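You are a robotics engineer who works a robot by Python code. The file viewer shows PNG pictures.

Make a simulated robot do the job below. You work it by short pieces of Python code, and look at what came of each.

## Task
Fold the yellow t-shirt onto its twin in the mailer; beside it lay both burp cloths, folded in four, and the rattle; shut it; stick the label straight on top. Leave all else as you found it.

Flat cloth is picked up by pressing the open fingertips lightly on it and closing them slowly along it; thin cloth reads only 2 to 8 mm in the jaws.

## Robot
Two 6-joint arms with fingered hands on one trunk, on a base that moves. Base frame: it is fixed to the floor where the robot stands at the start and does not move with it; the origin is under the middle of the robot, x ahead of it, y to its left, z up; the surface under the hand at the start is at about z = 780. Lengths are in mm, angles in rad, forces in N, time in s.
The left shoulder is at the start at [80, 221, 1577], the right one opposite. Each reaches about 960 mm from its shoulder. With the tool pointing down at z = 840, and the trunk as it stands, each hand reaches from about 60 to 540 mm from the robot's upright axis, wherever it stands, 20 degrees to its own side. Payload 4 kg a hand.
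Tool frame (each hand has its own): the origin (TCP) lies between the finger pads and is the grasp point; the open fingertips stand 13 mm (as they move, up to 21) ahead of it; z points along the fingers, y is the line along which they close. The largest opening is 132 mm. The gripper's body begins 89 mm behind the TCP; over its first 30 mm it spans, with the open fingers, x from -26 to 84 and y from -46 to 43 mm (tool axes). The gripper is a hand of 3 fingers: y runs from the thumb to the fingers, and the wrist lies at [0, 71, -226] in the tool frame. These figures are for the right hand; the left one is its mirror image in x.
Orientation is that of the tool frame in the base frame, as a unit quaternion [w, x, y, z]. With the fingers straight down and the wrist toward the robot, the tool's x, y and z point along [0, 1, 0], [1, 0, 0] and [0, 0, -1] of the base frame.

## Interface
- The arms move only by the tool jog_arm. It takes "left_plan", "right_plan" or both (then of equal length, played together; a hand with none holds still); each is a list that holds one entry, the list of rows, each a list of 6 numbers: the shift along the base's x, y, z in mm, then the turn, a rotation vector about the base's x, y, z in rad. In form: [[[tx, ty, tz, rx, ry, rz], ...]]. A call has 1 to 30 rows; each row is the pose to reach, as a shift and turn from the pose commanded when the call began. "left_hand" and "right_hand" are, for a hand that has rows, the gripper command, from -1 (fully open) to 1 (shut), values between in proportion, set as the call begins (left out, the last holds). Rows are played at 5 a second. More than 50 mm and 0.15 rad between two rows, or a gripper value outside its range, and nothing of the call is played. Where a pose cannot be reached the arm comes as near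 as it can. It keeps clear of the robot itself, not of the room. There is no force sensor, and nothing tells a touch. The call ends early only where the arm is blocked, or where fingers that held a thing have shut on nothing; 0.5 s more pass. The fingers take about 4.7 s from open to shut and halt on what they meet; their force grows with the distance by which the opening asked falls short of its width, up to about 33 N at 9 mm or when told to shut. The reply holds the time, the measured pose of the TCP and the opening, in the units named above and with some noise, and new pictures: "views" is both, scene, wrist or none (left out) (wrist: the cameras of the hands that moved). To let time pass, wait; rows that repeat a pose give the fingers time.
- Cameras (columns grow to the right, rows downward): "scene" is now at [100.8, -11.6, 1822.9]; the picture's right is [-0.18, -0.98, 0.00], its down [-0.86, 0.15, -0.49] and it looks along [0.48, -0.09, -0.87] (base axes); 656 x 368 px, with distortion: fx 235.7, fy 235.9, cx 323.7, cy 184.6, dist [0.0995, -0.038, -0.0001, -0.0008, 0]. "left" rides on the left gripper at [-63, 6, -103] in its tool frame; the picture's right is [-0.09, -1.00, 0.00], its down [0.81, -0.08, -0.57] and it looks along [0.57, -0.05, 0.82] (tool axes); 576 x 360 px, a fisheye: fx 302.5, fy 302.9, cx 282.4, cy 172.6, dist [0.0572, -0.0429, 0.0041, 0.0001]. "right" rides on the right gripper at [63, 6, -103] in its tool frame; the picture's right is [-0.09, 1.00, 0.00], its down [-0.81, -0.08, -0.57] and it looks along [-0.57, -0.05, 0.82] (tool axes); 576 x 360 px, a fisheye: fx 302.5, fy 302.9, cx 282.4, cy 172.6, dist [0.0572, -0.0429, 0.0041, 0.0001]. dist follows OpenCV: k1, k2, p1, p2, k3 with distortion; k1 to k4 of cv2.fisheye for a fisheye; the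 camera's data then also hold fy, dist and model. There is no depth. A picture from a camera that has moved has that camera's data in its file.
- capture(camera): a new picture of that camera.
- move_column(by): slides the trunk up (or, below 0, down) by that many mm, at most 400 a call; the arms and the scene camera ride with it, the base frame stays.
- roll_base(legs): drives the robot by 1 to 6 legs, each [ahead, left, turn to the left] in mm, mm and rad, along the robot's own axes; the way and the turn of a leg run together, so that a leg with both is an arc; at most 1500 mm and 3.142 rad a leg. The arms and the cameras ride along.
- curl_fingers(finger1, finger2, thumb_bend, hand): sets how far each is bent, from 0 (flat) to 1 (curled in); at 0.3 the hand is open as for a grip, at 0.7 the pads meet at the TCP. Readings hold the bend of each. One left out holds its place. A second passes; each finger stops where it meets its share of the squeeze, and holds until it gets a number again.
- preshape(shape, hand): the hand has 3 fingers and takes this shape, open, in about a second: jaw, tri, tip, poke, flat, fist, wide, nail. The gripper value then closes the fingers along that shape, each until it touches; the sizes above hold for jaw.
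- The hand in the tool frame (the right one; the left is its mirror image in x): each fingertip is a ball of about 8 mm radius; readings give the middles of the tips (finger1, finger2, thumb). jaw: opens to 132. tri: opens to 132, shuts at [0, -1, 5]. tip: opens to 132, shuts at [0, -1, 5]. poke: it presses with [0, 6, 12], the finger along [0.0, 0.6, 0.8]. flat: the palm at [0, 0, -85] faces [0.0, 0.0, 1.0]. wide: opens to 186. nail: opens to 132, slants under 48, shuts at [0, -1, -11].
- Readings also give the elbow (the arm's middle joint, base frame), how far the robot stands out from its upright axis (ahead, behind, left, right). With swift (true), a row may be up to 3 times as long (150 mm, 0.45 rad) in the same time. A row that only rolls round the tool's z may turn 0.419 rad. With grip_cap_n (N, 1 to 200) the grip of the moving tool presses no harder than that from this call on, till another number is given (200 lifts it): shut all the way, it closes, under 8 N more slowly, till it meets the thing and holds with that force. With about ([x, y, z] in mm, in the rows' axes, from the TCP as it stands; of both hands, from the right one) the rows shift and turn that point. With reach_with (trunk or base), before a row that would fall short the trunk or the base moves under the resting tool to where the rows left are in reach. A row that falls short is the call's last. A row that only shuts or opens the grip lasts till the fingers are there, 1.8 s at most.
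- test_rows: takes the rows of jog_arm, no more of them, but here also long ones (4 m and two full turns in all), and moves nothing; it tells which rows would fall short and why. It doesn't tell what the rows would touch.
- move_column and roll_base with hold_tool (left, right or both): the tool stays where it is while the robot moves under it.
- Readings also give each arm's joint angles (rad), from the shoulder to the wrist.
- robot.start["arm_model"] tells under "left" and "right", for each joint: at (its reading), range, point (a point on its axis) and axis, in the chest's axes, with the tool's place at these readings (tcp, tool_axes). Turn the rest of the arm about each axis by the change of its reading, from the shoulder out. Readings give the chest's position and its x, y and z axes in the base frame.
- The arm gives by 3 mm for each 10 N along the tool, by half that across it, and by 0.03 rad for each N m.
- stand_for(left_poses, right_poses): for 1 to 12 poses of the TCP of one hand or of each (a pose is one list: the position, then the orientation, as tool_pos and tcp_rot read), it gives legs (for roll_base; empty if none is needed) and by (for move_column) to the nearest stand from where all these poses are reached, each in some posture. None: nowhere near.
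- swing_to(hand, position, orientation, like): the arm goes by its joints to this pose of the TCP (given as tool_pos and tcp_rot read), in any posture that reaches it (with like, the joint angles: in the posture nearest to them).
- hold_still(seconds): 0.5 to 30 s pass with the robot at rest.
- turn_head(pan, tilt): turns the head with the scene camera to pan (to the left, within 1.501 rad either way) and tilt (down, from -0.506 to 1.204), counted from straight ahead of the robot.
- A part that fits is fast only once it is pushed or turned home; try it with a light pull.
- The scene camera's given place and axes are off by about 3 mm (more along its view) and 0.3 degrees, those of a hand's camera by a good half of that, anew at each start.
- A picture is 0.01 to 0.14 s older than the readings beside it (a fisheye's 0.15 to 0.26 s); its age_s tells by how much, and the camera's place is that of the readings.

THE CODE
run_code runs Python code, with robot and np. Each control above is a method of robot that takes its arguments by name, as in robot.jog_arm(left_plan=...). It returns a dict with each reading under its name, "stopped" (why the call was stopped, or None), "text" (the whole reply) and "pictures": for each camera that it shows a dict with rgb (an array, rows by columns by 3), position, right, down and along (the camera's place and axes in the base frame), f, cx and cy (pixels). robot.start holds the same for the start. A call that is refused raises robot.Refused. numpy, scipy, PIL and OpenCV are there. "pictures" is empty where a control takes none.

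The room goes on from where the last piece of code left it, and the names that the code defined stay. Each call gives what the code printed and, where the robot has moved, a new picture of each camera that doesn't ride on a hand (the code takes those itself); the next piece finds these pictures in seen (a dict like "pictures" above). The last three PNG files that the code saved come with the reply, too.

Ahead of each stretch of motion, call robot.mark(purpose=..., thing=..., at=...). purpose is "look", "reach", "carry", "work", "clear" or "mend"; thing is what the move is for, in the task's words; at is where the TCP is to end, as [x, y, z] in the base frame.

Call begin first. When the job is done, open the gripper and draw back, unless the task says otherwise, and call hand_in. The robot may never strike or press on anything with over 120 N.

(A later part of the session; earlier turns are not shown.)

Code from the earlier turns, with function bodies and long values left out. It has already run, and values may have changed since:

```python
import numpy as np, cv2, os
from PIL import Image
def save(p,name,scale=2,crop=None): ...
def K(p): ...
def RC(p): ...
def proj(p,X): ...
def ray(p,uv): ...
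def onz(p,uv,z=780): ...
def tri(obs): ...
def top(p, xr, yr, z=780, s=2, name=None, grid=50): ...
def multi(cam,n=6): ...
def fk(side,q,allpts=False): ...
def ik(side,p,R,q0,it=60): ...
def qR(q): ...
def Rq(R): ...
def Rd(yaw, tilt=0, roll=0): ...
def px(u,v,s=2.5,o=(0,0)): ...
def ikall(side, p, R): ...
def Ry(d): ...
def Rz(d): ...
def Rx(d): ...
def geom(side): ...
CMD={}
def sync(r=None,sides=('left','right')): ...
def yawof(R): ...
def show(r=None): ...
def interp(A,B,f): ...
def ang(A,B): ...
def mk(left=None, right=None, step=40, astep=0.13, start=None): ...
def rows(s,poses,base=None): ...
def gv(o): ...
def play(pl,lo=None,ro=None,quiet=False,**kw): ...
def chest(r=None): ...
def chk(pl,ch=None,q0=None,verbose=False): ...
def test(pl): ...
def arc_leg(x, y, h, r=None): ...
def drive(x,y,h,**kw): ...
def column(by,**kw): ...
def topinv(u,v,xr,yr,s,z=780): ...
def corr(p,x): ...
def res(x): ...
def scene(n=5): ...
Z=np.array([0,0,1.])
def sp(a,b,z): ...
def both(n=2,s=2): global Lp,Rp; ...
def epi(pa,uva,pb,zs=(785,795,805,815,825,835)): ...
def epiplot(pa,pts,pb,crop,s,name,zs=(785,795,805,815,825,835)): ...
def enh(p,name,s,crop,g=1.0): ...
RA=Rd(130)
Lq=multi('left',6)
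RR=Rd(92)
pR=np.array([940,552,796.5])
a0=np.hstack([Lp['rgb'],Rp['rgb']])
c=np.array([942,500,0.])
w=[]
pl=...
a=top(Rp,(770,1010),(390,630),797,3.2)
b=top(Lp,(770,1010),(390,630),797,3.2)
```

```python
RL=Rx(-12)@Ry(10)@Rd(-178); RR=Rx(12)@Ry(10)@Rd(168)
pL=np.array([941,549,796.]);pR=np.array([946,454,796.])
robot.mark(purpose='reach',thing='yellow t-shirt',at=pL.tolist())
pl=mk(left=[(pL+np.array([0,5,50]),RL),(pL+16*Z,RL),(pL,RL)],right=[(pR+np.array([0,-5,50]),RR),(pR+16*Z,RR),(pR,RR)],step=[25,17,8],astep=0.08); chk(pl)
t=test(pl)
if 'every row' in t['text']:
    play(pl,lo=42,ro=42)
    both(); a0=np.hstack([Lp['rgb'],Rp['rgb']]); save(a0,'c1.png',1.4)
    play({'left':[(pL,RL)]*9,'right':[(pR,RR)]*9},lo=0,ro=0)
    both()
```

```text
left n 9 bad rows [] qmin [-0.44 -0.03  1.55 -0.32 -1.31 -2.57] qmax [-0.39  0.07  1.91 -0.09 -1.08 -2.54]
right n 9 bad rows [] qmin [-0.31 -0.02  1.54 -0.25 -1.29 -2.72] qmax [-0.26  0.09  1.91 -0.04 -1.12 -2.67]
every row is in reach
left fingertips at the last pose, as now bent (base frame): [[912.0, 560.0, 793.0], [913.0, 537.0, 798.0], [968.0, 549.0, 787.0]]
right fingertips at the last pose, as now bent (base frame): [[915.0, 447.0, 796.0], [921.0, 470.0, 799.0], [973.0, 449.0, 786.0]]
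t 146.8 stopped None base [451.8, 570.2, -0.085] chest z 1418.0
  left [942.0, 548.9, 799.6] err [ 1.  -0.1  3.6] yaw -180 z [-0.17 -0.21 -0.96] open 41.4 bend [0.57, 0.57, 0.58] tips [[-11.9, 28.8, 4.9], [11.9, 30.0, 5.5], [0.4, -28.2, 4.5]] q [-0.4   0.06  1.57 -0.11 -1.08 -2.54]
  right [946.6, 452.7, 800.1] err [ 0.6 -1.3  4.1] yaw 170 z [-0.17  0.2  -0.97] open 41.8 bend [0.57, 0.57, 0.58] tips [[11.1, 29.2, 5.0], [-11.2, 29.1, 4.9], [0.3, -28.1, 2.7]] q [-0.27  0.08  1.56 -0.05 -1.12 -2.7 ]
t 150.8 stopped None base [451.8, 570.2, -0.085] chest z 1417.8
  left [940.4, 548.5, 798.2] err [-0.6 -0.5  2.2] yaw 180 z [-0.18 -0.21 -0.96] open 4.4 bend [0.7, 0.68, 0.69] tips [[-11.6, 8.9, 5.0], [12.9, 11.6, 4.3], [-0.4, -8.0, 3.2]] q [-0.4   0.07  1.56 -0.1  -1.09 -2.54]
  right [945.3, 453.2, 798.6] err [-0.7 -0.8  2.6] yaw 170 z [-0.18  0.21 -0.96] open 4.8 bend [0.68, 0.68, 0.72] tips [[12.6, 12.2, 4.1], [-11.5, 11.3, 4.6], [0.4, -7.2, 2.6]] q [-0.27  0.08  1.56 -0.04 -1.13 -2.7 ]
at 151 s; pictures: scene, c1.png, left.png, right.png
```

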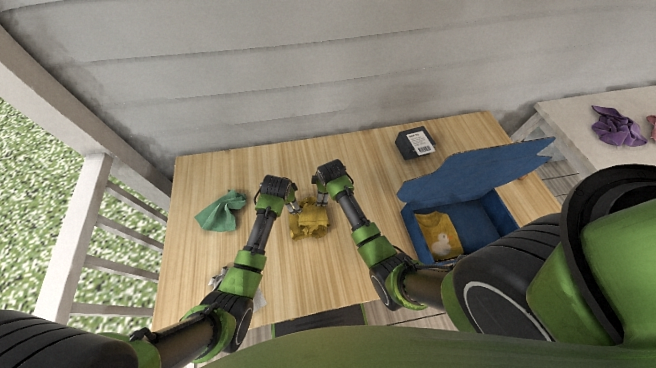

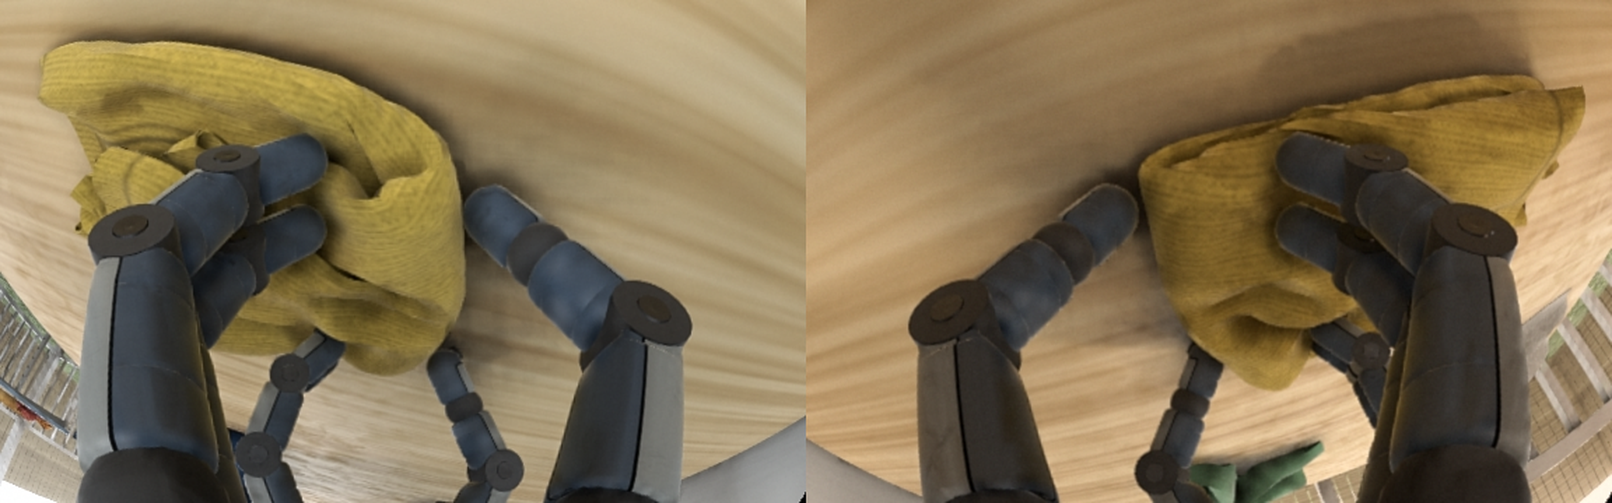

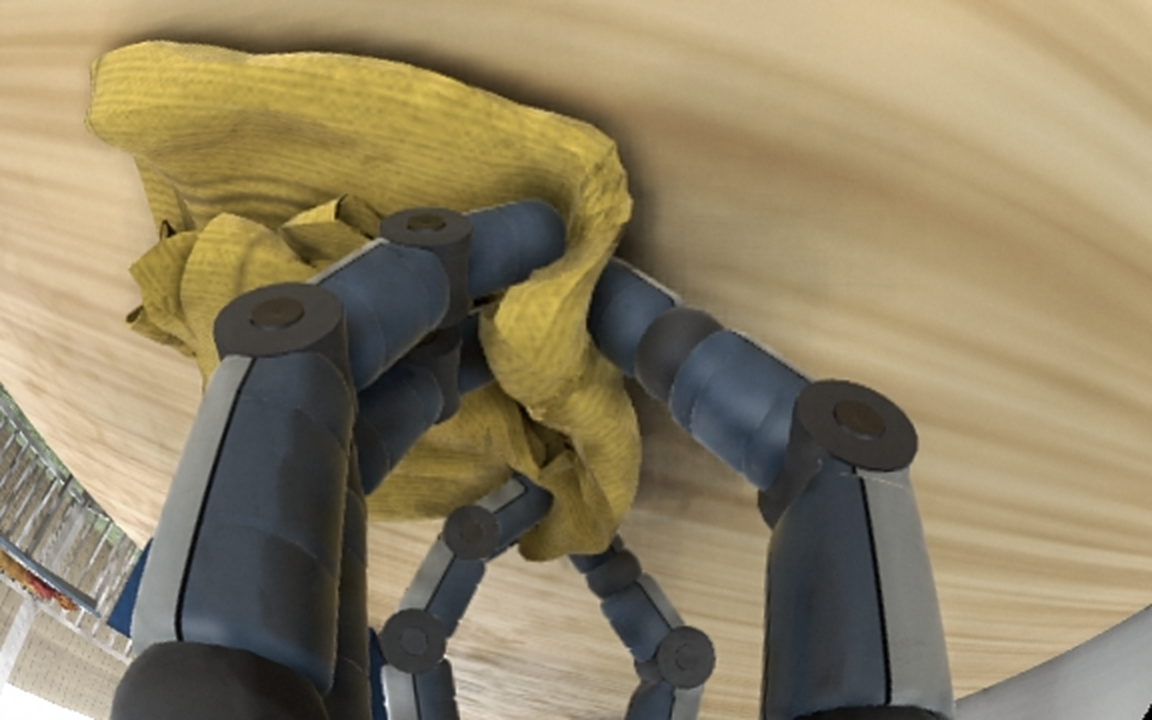

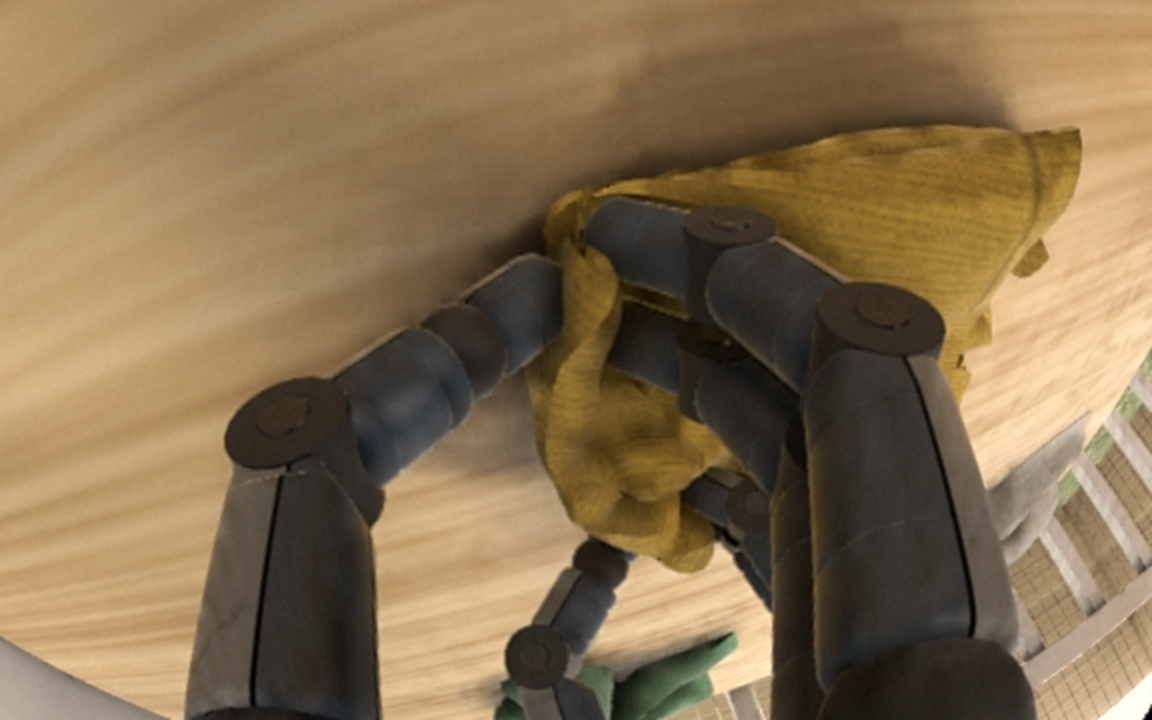

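```python
RL2=Rx(-12)@Ry(-8)@Rd(-178); RR2=Rx(12)@Ry(-8)@Rd(168)
robot.mark(purpose='carry',thing='yellow t-shirt',at=[865,556,1000])
pl=mk(left=[((936,551,825),RL),((900,555,910),Rx(-12)@Rd(-178)),((865,556,1000),RL2)],right=[((941,452,825),RR),((900,449,910),Rx(12)@Rd(168)),((862,448,1000),RR2)],step=[14,22,22]); chk(pl)
play(pl)
both()
S=scene(5); save(S,'c1.png',10,(250,140,380,260))
```

```text
left n 13 bad rows [] qmin [-0.63 -0.14  1.58 -0.41 -1.43 -2.55] qmax [-0.4   0.07  2.33 -0.1  -1.11 -2.4 ]
right n 13 bad rows [] qmin [-0.37 -0.2   1.57 -0.2  -1.4  -2.71] qmax [-0.27  0.08  2.39 -0.04 -1.14 -2.6 ]
t 154.4 stopped None base [451.8, 570.2, -0.085] chest z 1417.7
  left [864.5, 555.5, 999.9] err [-0.5 -0.5 -0.1] yaw -176 z [ 0.14 -0.21 -0.97] open 4.2 bend [0.7, 0.68, 0.69] tips [[-12.2, 8.0, 5.3], [12.9, 11.6, 4.3], [-0.4, -8.0, 3.2]] q [-0.64 -0.15  2.34 -0.42 -1.44 -2.4 ]
  right [861.3, 446.8, 1001.0] err [-0.7 -1.2  1. ] yaw 167 z [ 0.13  0.2  -0.97] open 4.6 bend [0.69, 0.68, 0.72] tips [[12.1, 9.4, 4.0], [-11.5, 11.3, 4.6], [-0.4, -7.9, 2.6]] q [-0.37 -0.2   2.41 -0.2  -1.41 -2.6 ]
at 156 s; pictures: scene, left.png, right.png, c1.png
```

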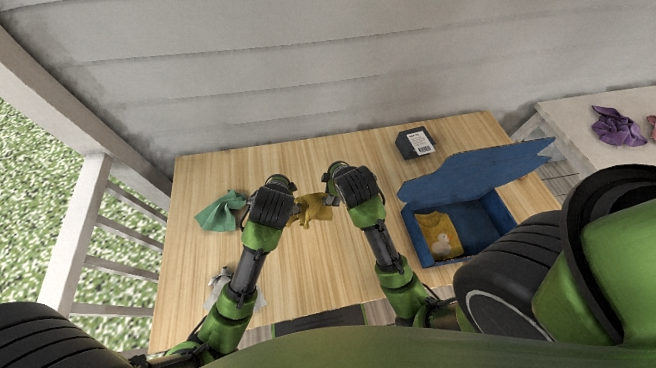

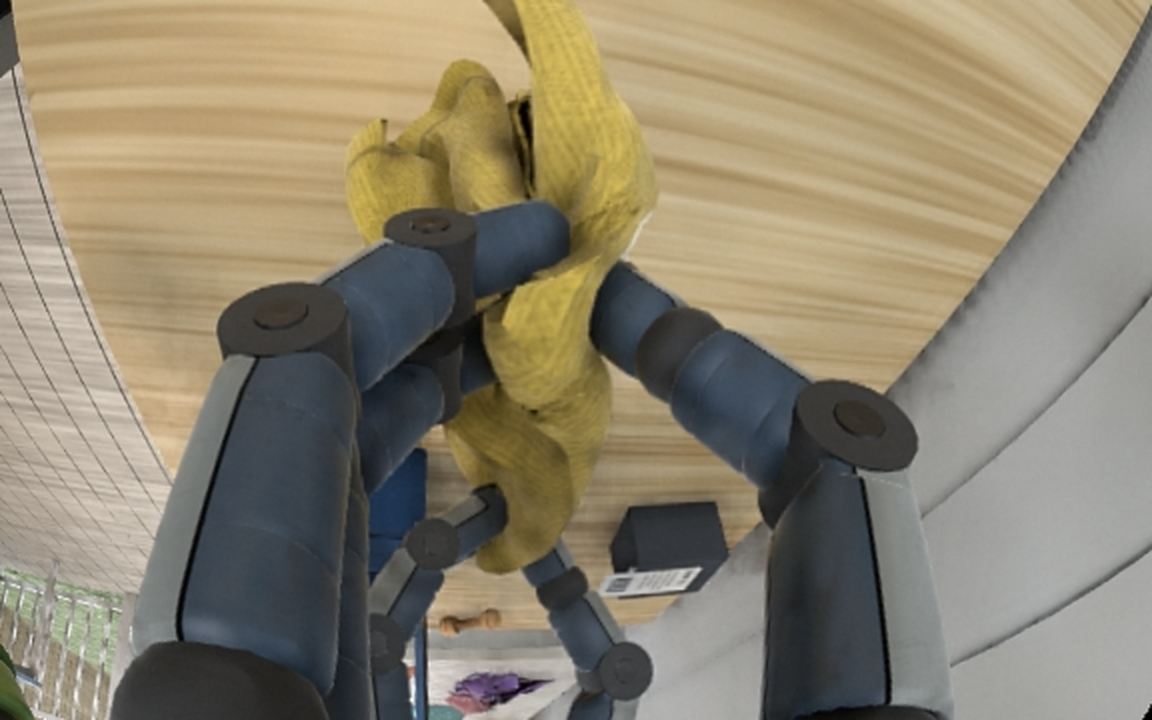

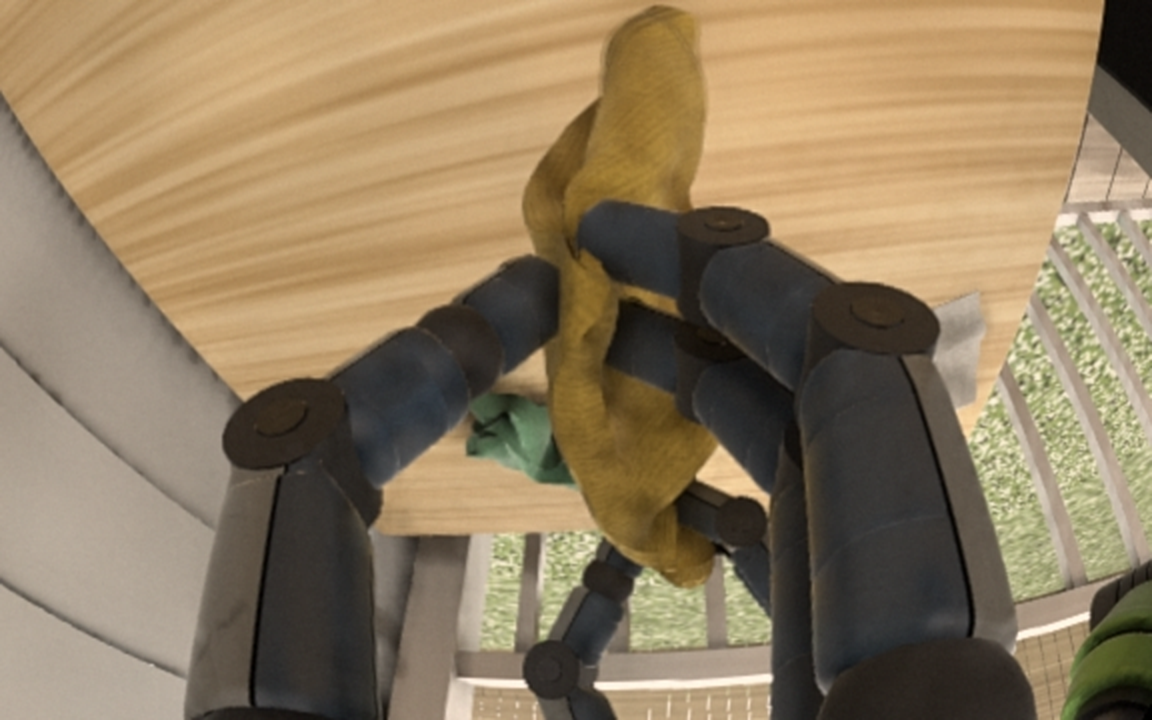

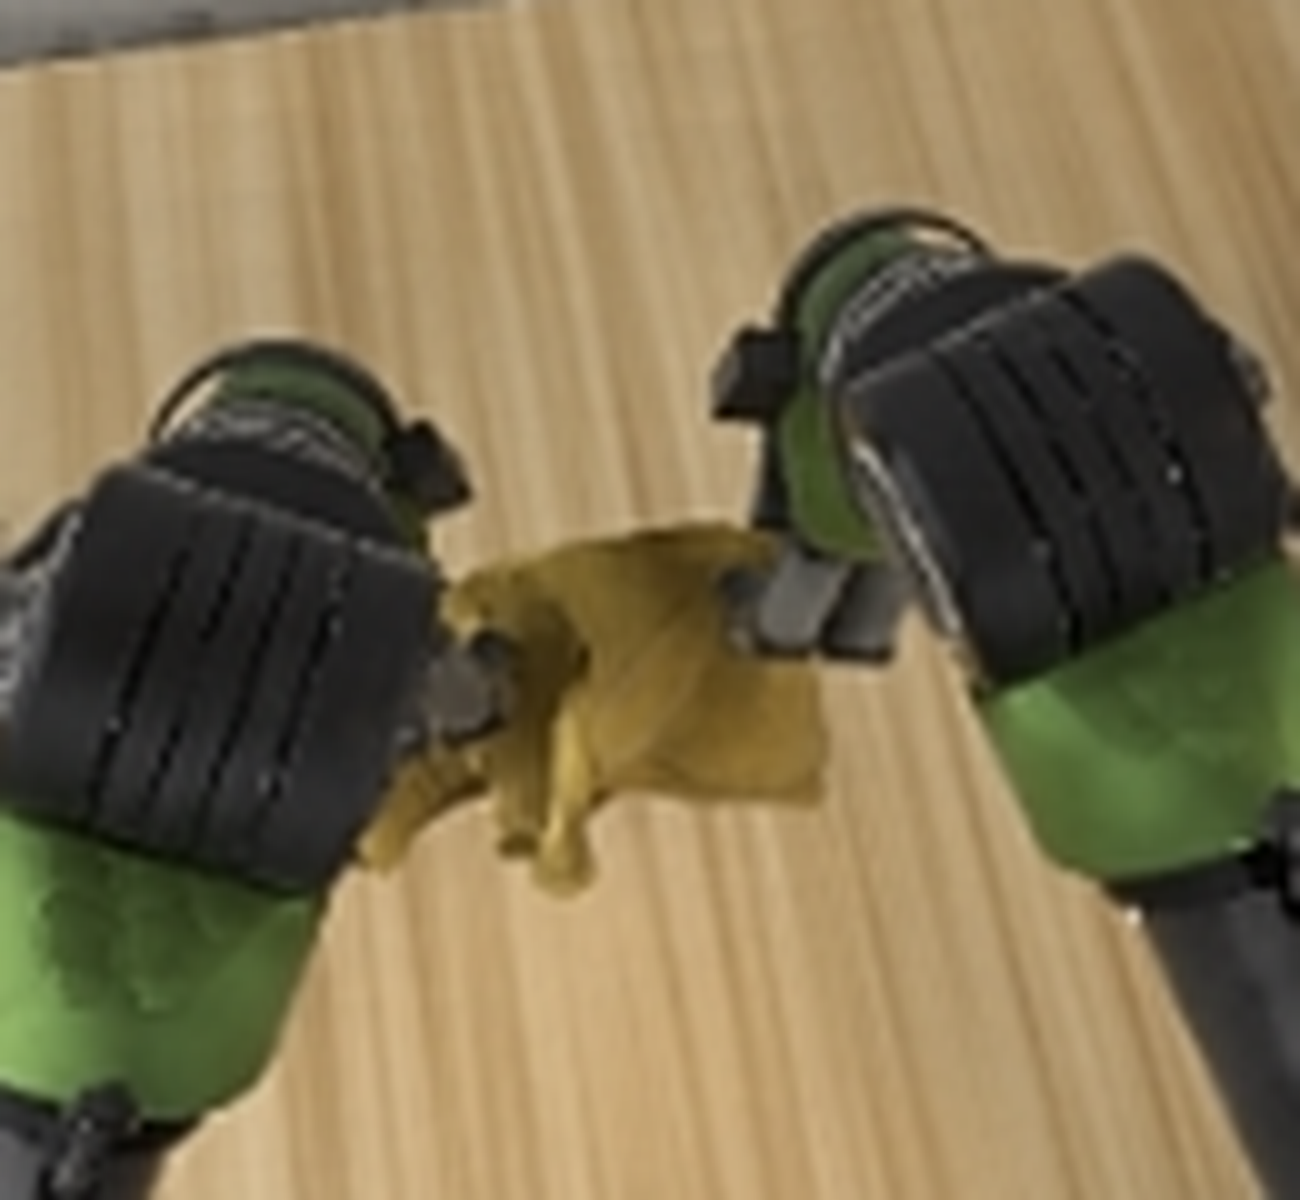

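```python
robot.mark(purpose='mend',thing='yellow t-shirt',at=[950,553,802])
wl=[((835,555,960),RL2),((850,555,925),Rx(-12)@Rd(-178)),((915,554,845),RL),((950,553,803),RL)]
wr=[((833,449,960),RR2),((848,449,925),Rx(12)@Rd(168)),((912,450,845),RR),((947,451,803),RR)]
pl=mk(left=wl,right=wr,step=[25,16,20,14]); chk(pl)
play(pl)
both()
S=scene(5); save(S,'c1.png',10,(250,150,380,260))
```

```text
left n 16 bad rows [] qmin [-0.71 -0.25  1.55 -0.48 -1.4  -2.57] qmax [-0.38  0.09  2.32 -0.09 -1.09 -2.28]
right n 16 bad rows [] qmin [-0.41 -0.33  1.56 -0.23 -1.35 -2.71] qmax [-0.26  0.09  2.39 -0.04 -1.14 -2.53]
t 159.4 stopped None base [451.8, 570.2, -0.085] chest z 1417.8
  left [949.5, 553.1, 803.2] err [-0.5  0.1  0.2] yaw 180 z [-0.18 -0.2  -0.96] open 4.2 bend [0.7, 0.68, 0.69] tips [[-12.2, 8.0, 5.3], [12.9, 11.6, 4.3], [0.3, -7.8, 2.3]] q [-0.38  0.08  1.57 -0.09 -1.1  -2.57]
  right [946.4, 449.5, 803.5] err [-0.6 -1.5  0.5] yaw 170 z [-0.18  0.21 -0.96] open 4.6 bend [0.69, 0.68, 0.72] tips [[12.8, 11.0, 4.2], [-11.5, 11.3, 4.6], [-0.4, -7.9, 2.6]] q [-0.26  0.08  1.57 -0.03 -1.14 -2.72]
at 160 s; pictures: scene, left.png, right.png, c1.png
```

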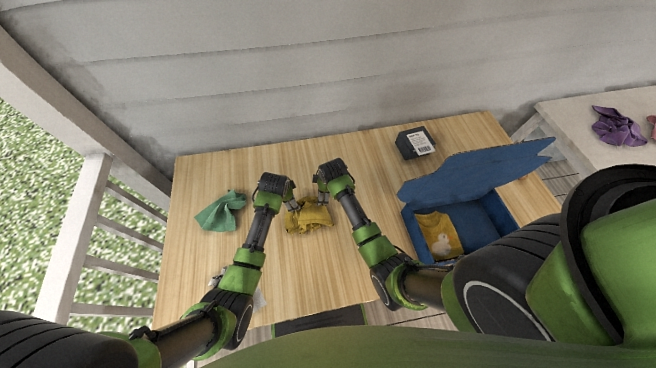

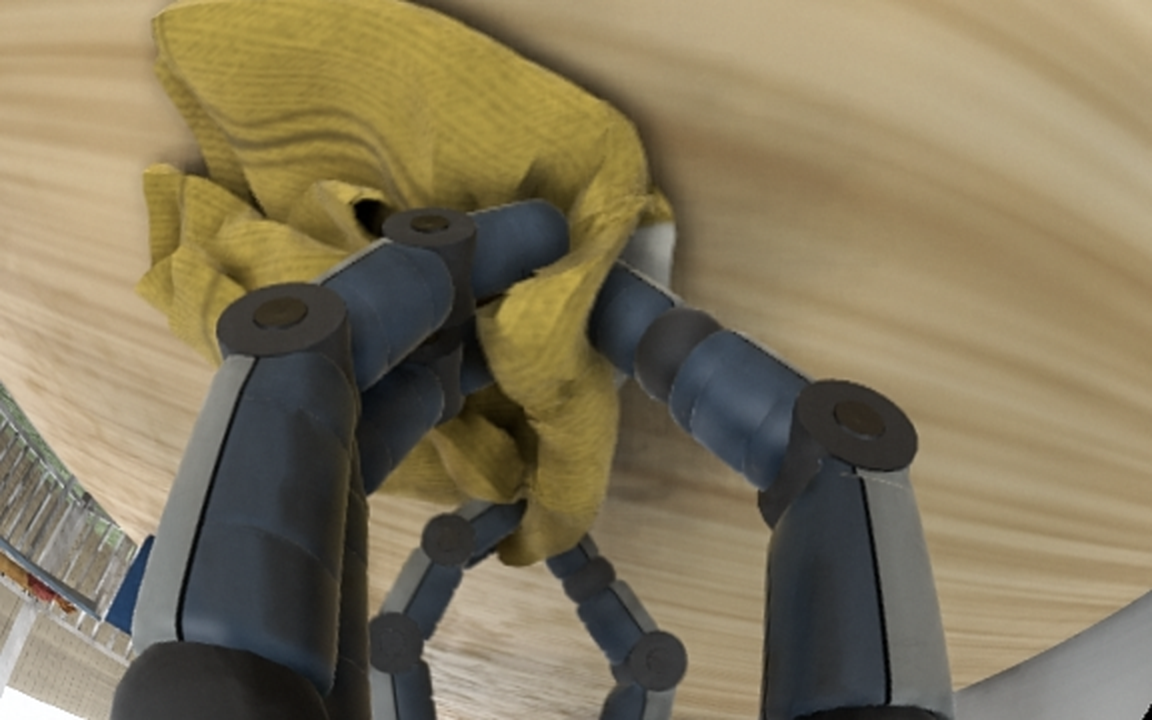

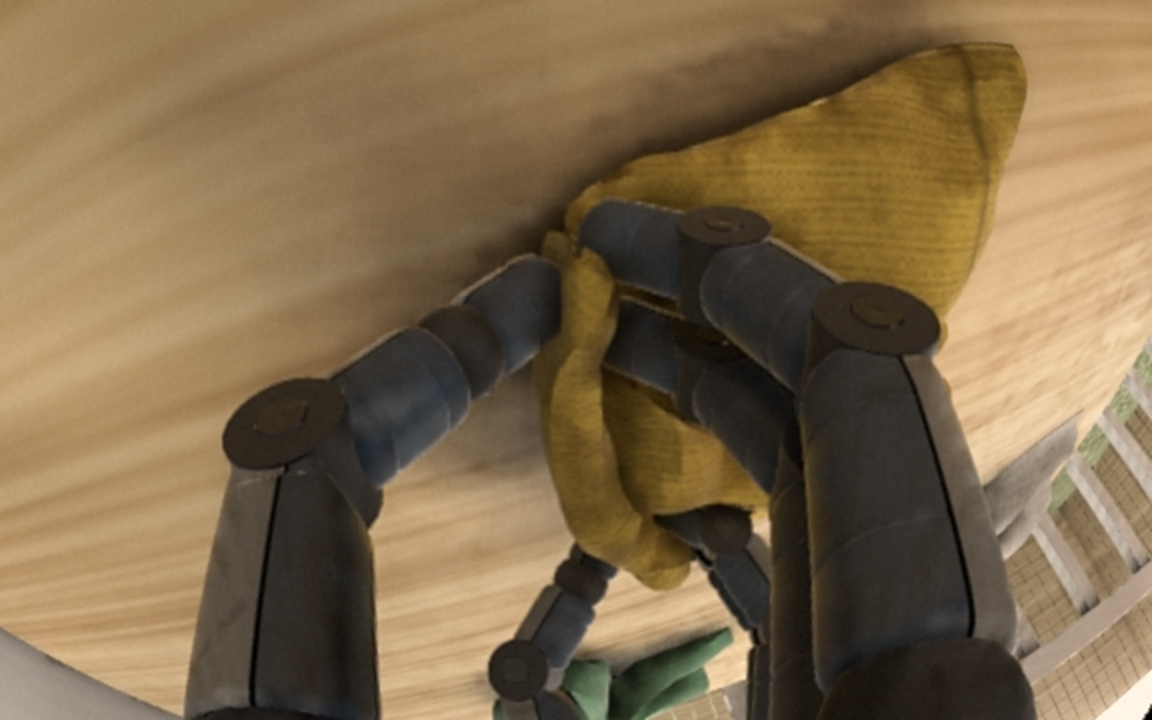

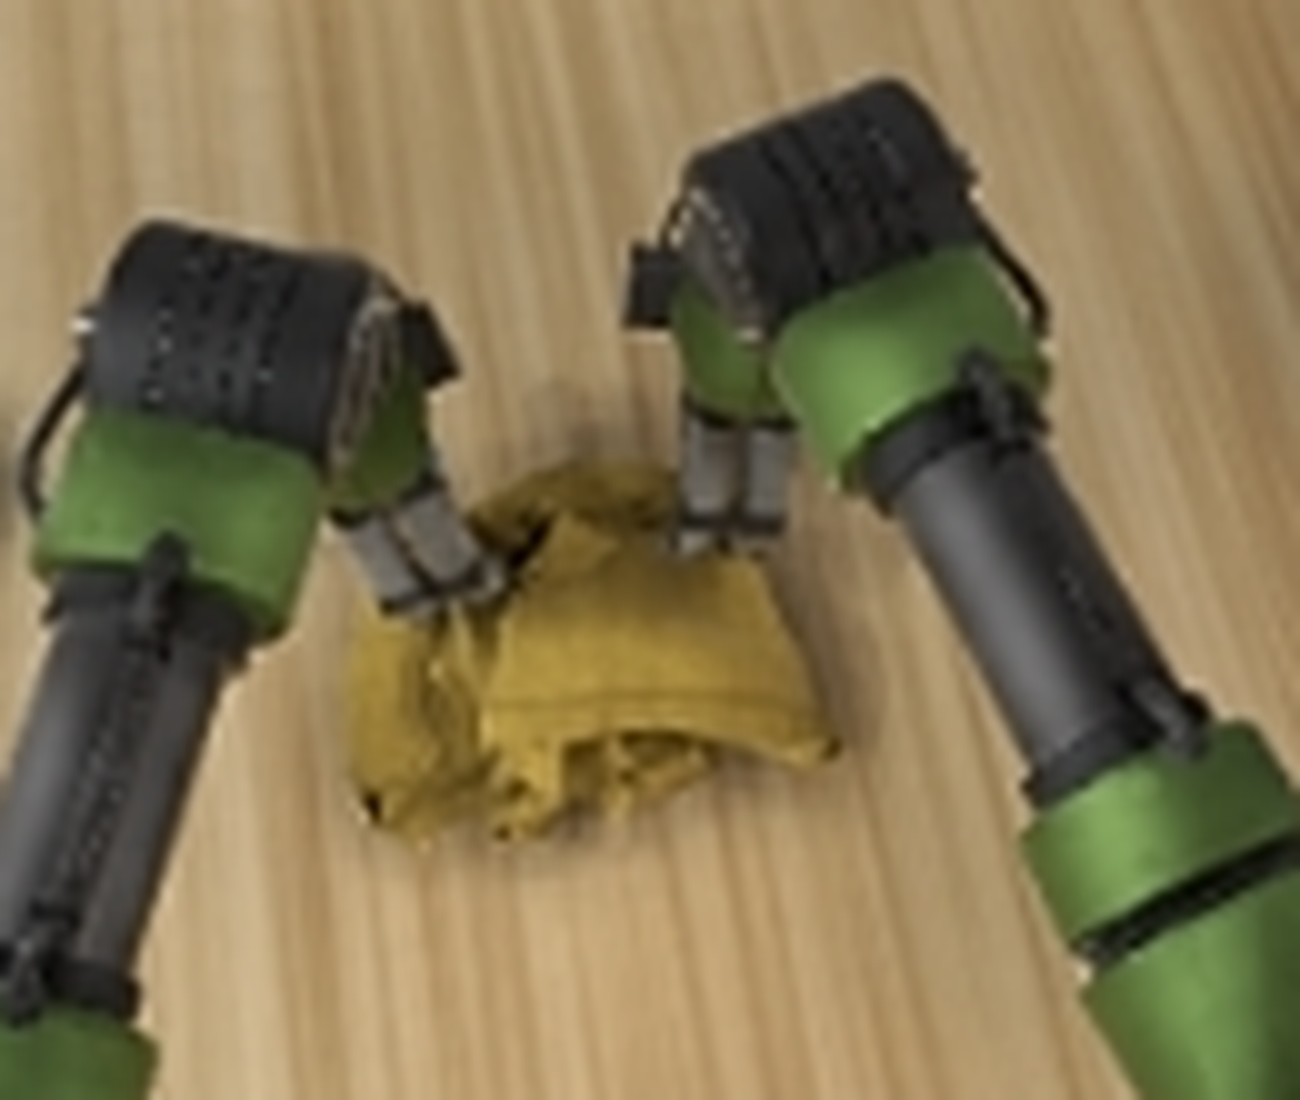

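```python
play(mk(left=[((975,553,803),RL)],right=[((972,451,803),RR)],step=12),quiet=True)
robot.mark(purpose='clear',thing='yellow t-shirt',at=[900,620,900])
wl=[((977,553,803),RL),((981,553,804),RL),((986,553,806),RL),((992,554,810),RL),((996,558,825),RL),((990,570,860),RL),((880,625,905),Rd(-172))]
wr=[((974,451,803),RR),((978,451,804),RR),((983,451,806),RR),((989,450,810),RR),((993,446,825),RR),((987,434,860),RR),((880,375,905),Rd(165))]
pl=mk(left=wl,right=wr,step=45); chk(pl)
play(pl,lo=30,ro=30)
both()
S=scene(6); _=top(S,(780,1040),(370,660),795,4.5,'top.png',25)
```

```text
left n 9 bad rows [] qmin [-0.49 -0.16  1.44 -0.44 -1.4  -2.66] qmax [-0.3   0.2   2.1  -0.05 -1.08 -2.47]
right n 9 bad rows [] qmin [-0.25 -0.17  1.44 -0.28 -1.31 -2.77] qmax [-0.21  0.21  2.11 -0.01 -1.12 -2.72]
t 163.4 stopped None base [451.8, 570.2, -0.085] chest z 1417.7
  left [879.8, 625.3, 905.1] err [-0.2  0.3  0.1] yaw -172 z [ 0. -0. -1.] open 30.6 bend [0.61, 0.61, 0.61] tips [[-12.0, 23.0, 5.2], [12.0, 22.9, 5.1], [-0.6, -24.2, 5.0]] q [-0.49 -0.17  2.11 -0.44 -1.39 -2.47]
  right [879.8, 373.3, 905.7] err [-0.2 -1.7  0.7] yaw 165 z [ 0.  0. -1.] open 30.1 bend [0.61, 0.61, 0.61] tips [[12.1, 22.9, 4.6], [-11.9, 22.8, 5.2], [-0.1, -23.8, 3.7]] q [-0.24 -0.18  2.13 -0.27 -1.3  -2.74]
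at 163 s; pictures: scene, left.png, right.png, top.png
```

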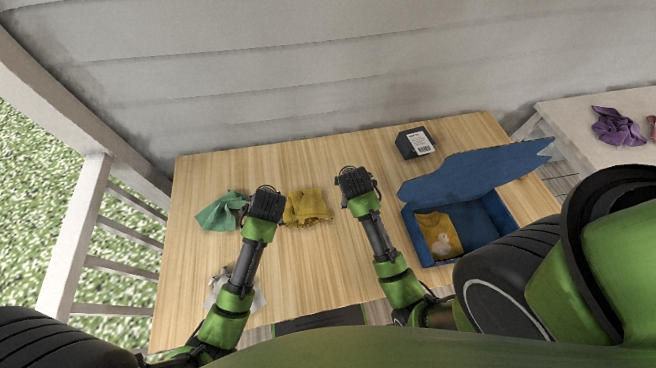

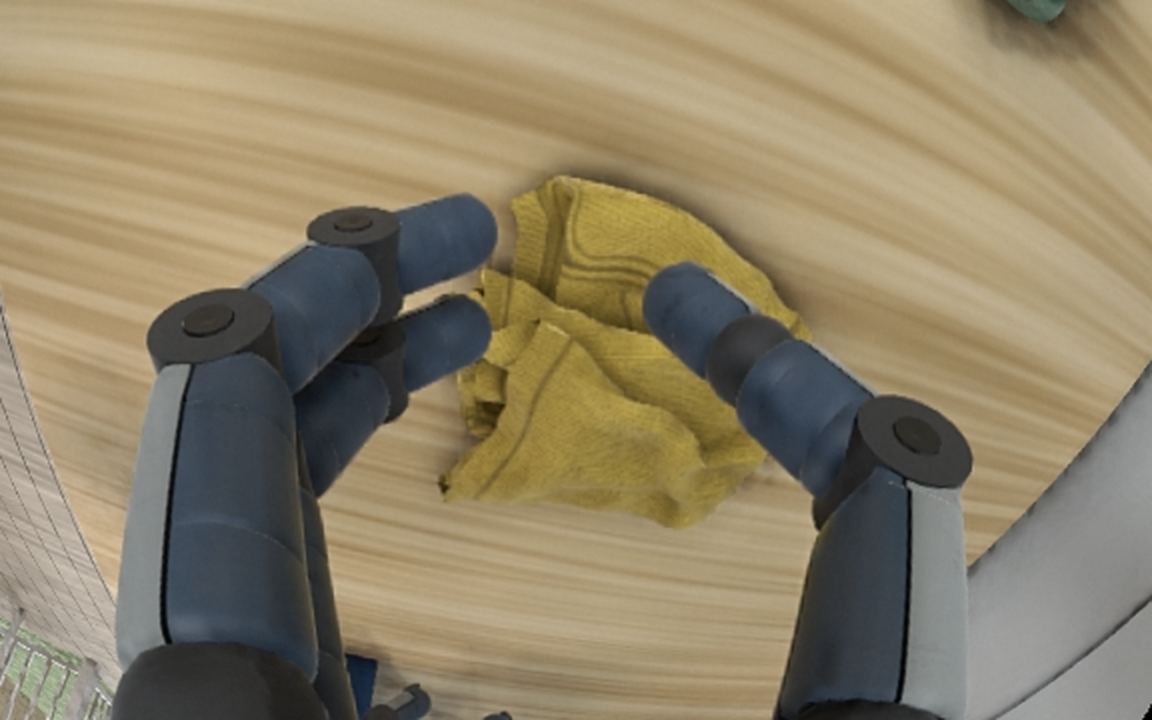

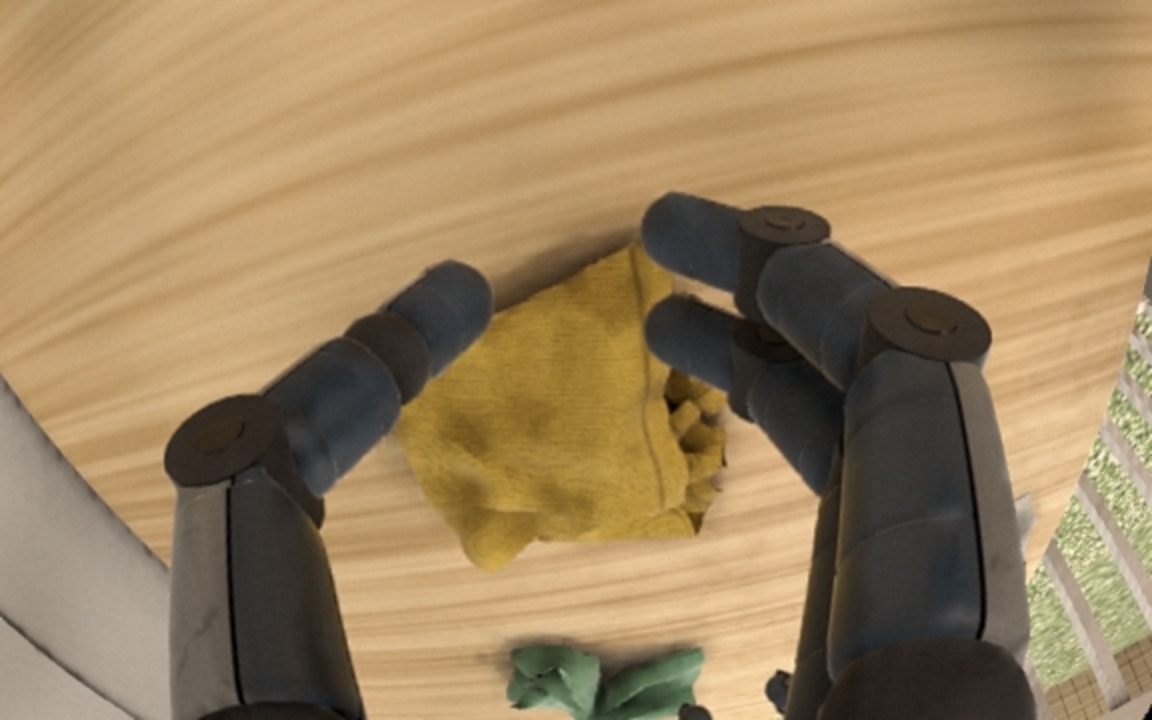

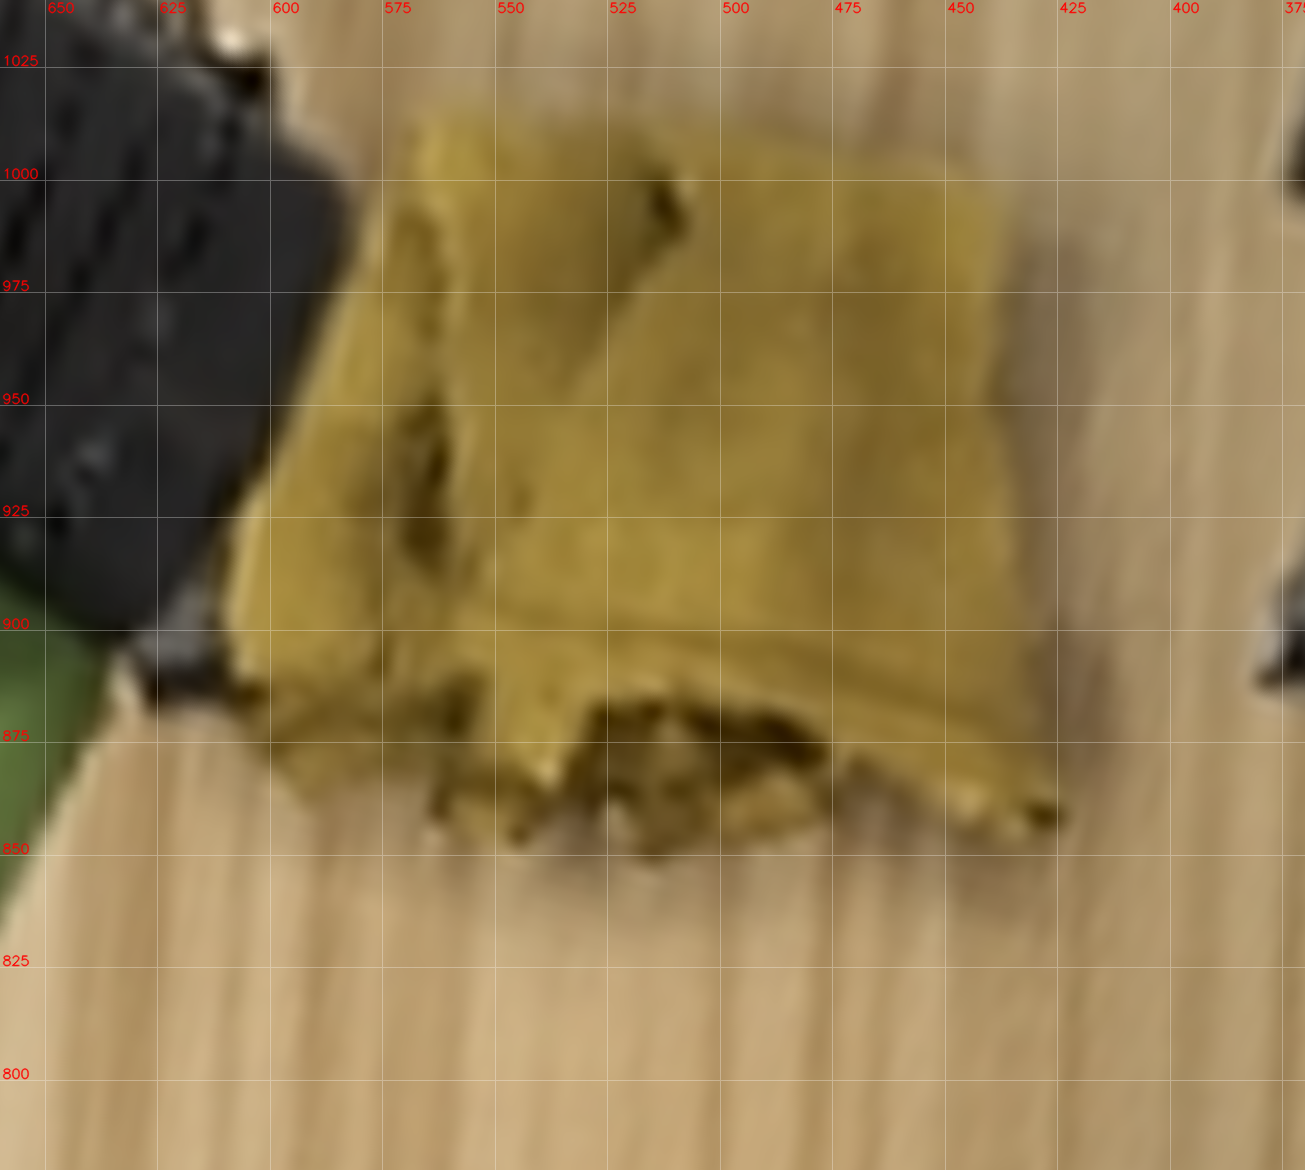

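```python
Lq=multi('left',8);Rq_=multi('right',8)
enh(Lq,'left.png',7,(205,75,415,275),0.6); enh(Rq_,'right.png',7,(185,105,385,295),0.6)
save(S,'c1.png',18,(272,178,342,235))
```

```text
at 163 s; pictures: left.png, right.png, c1.png
```

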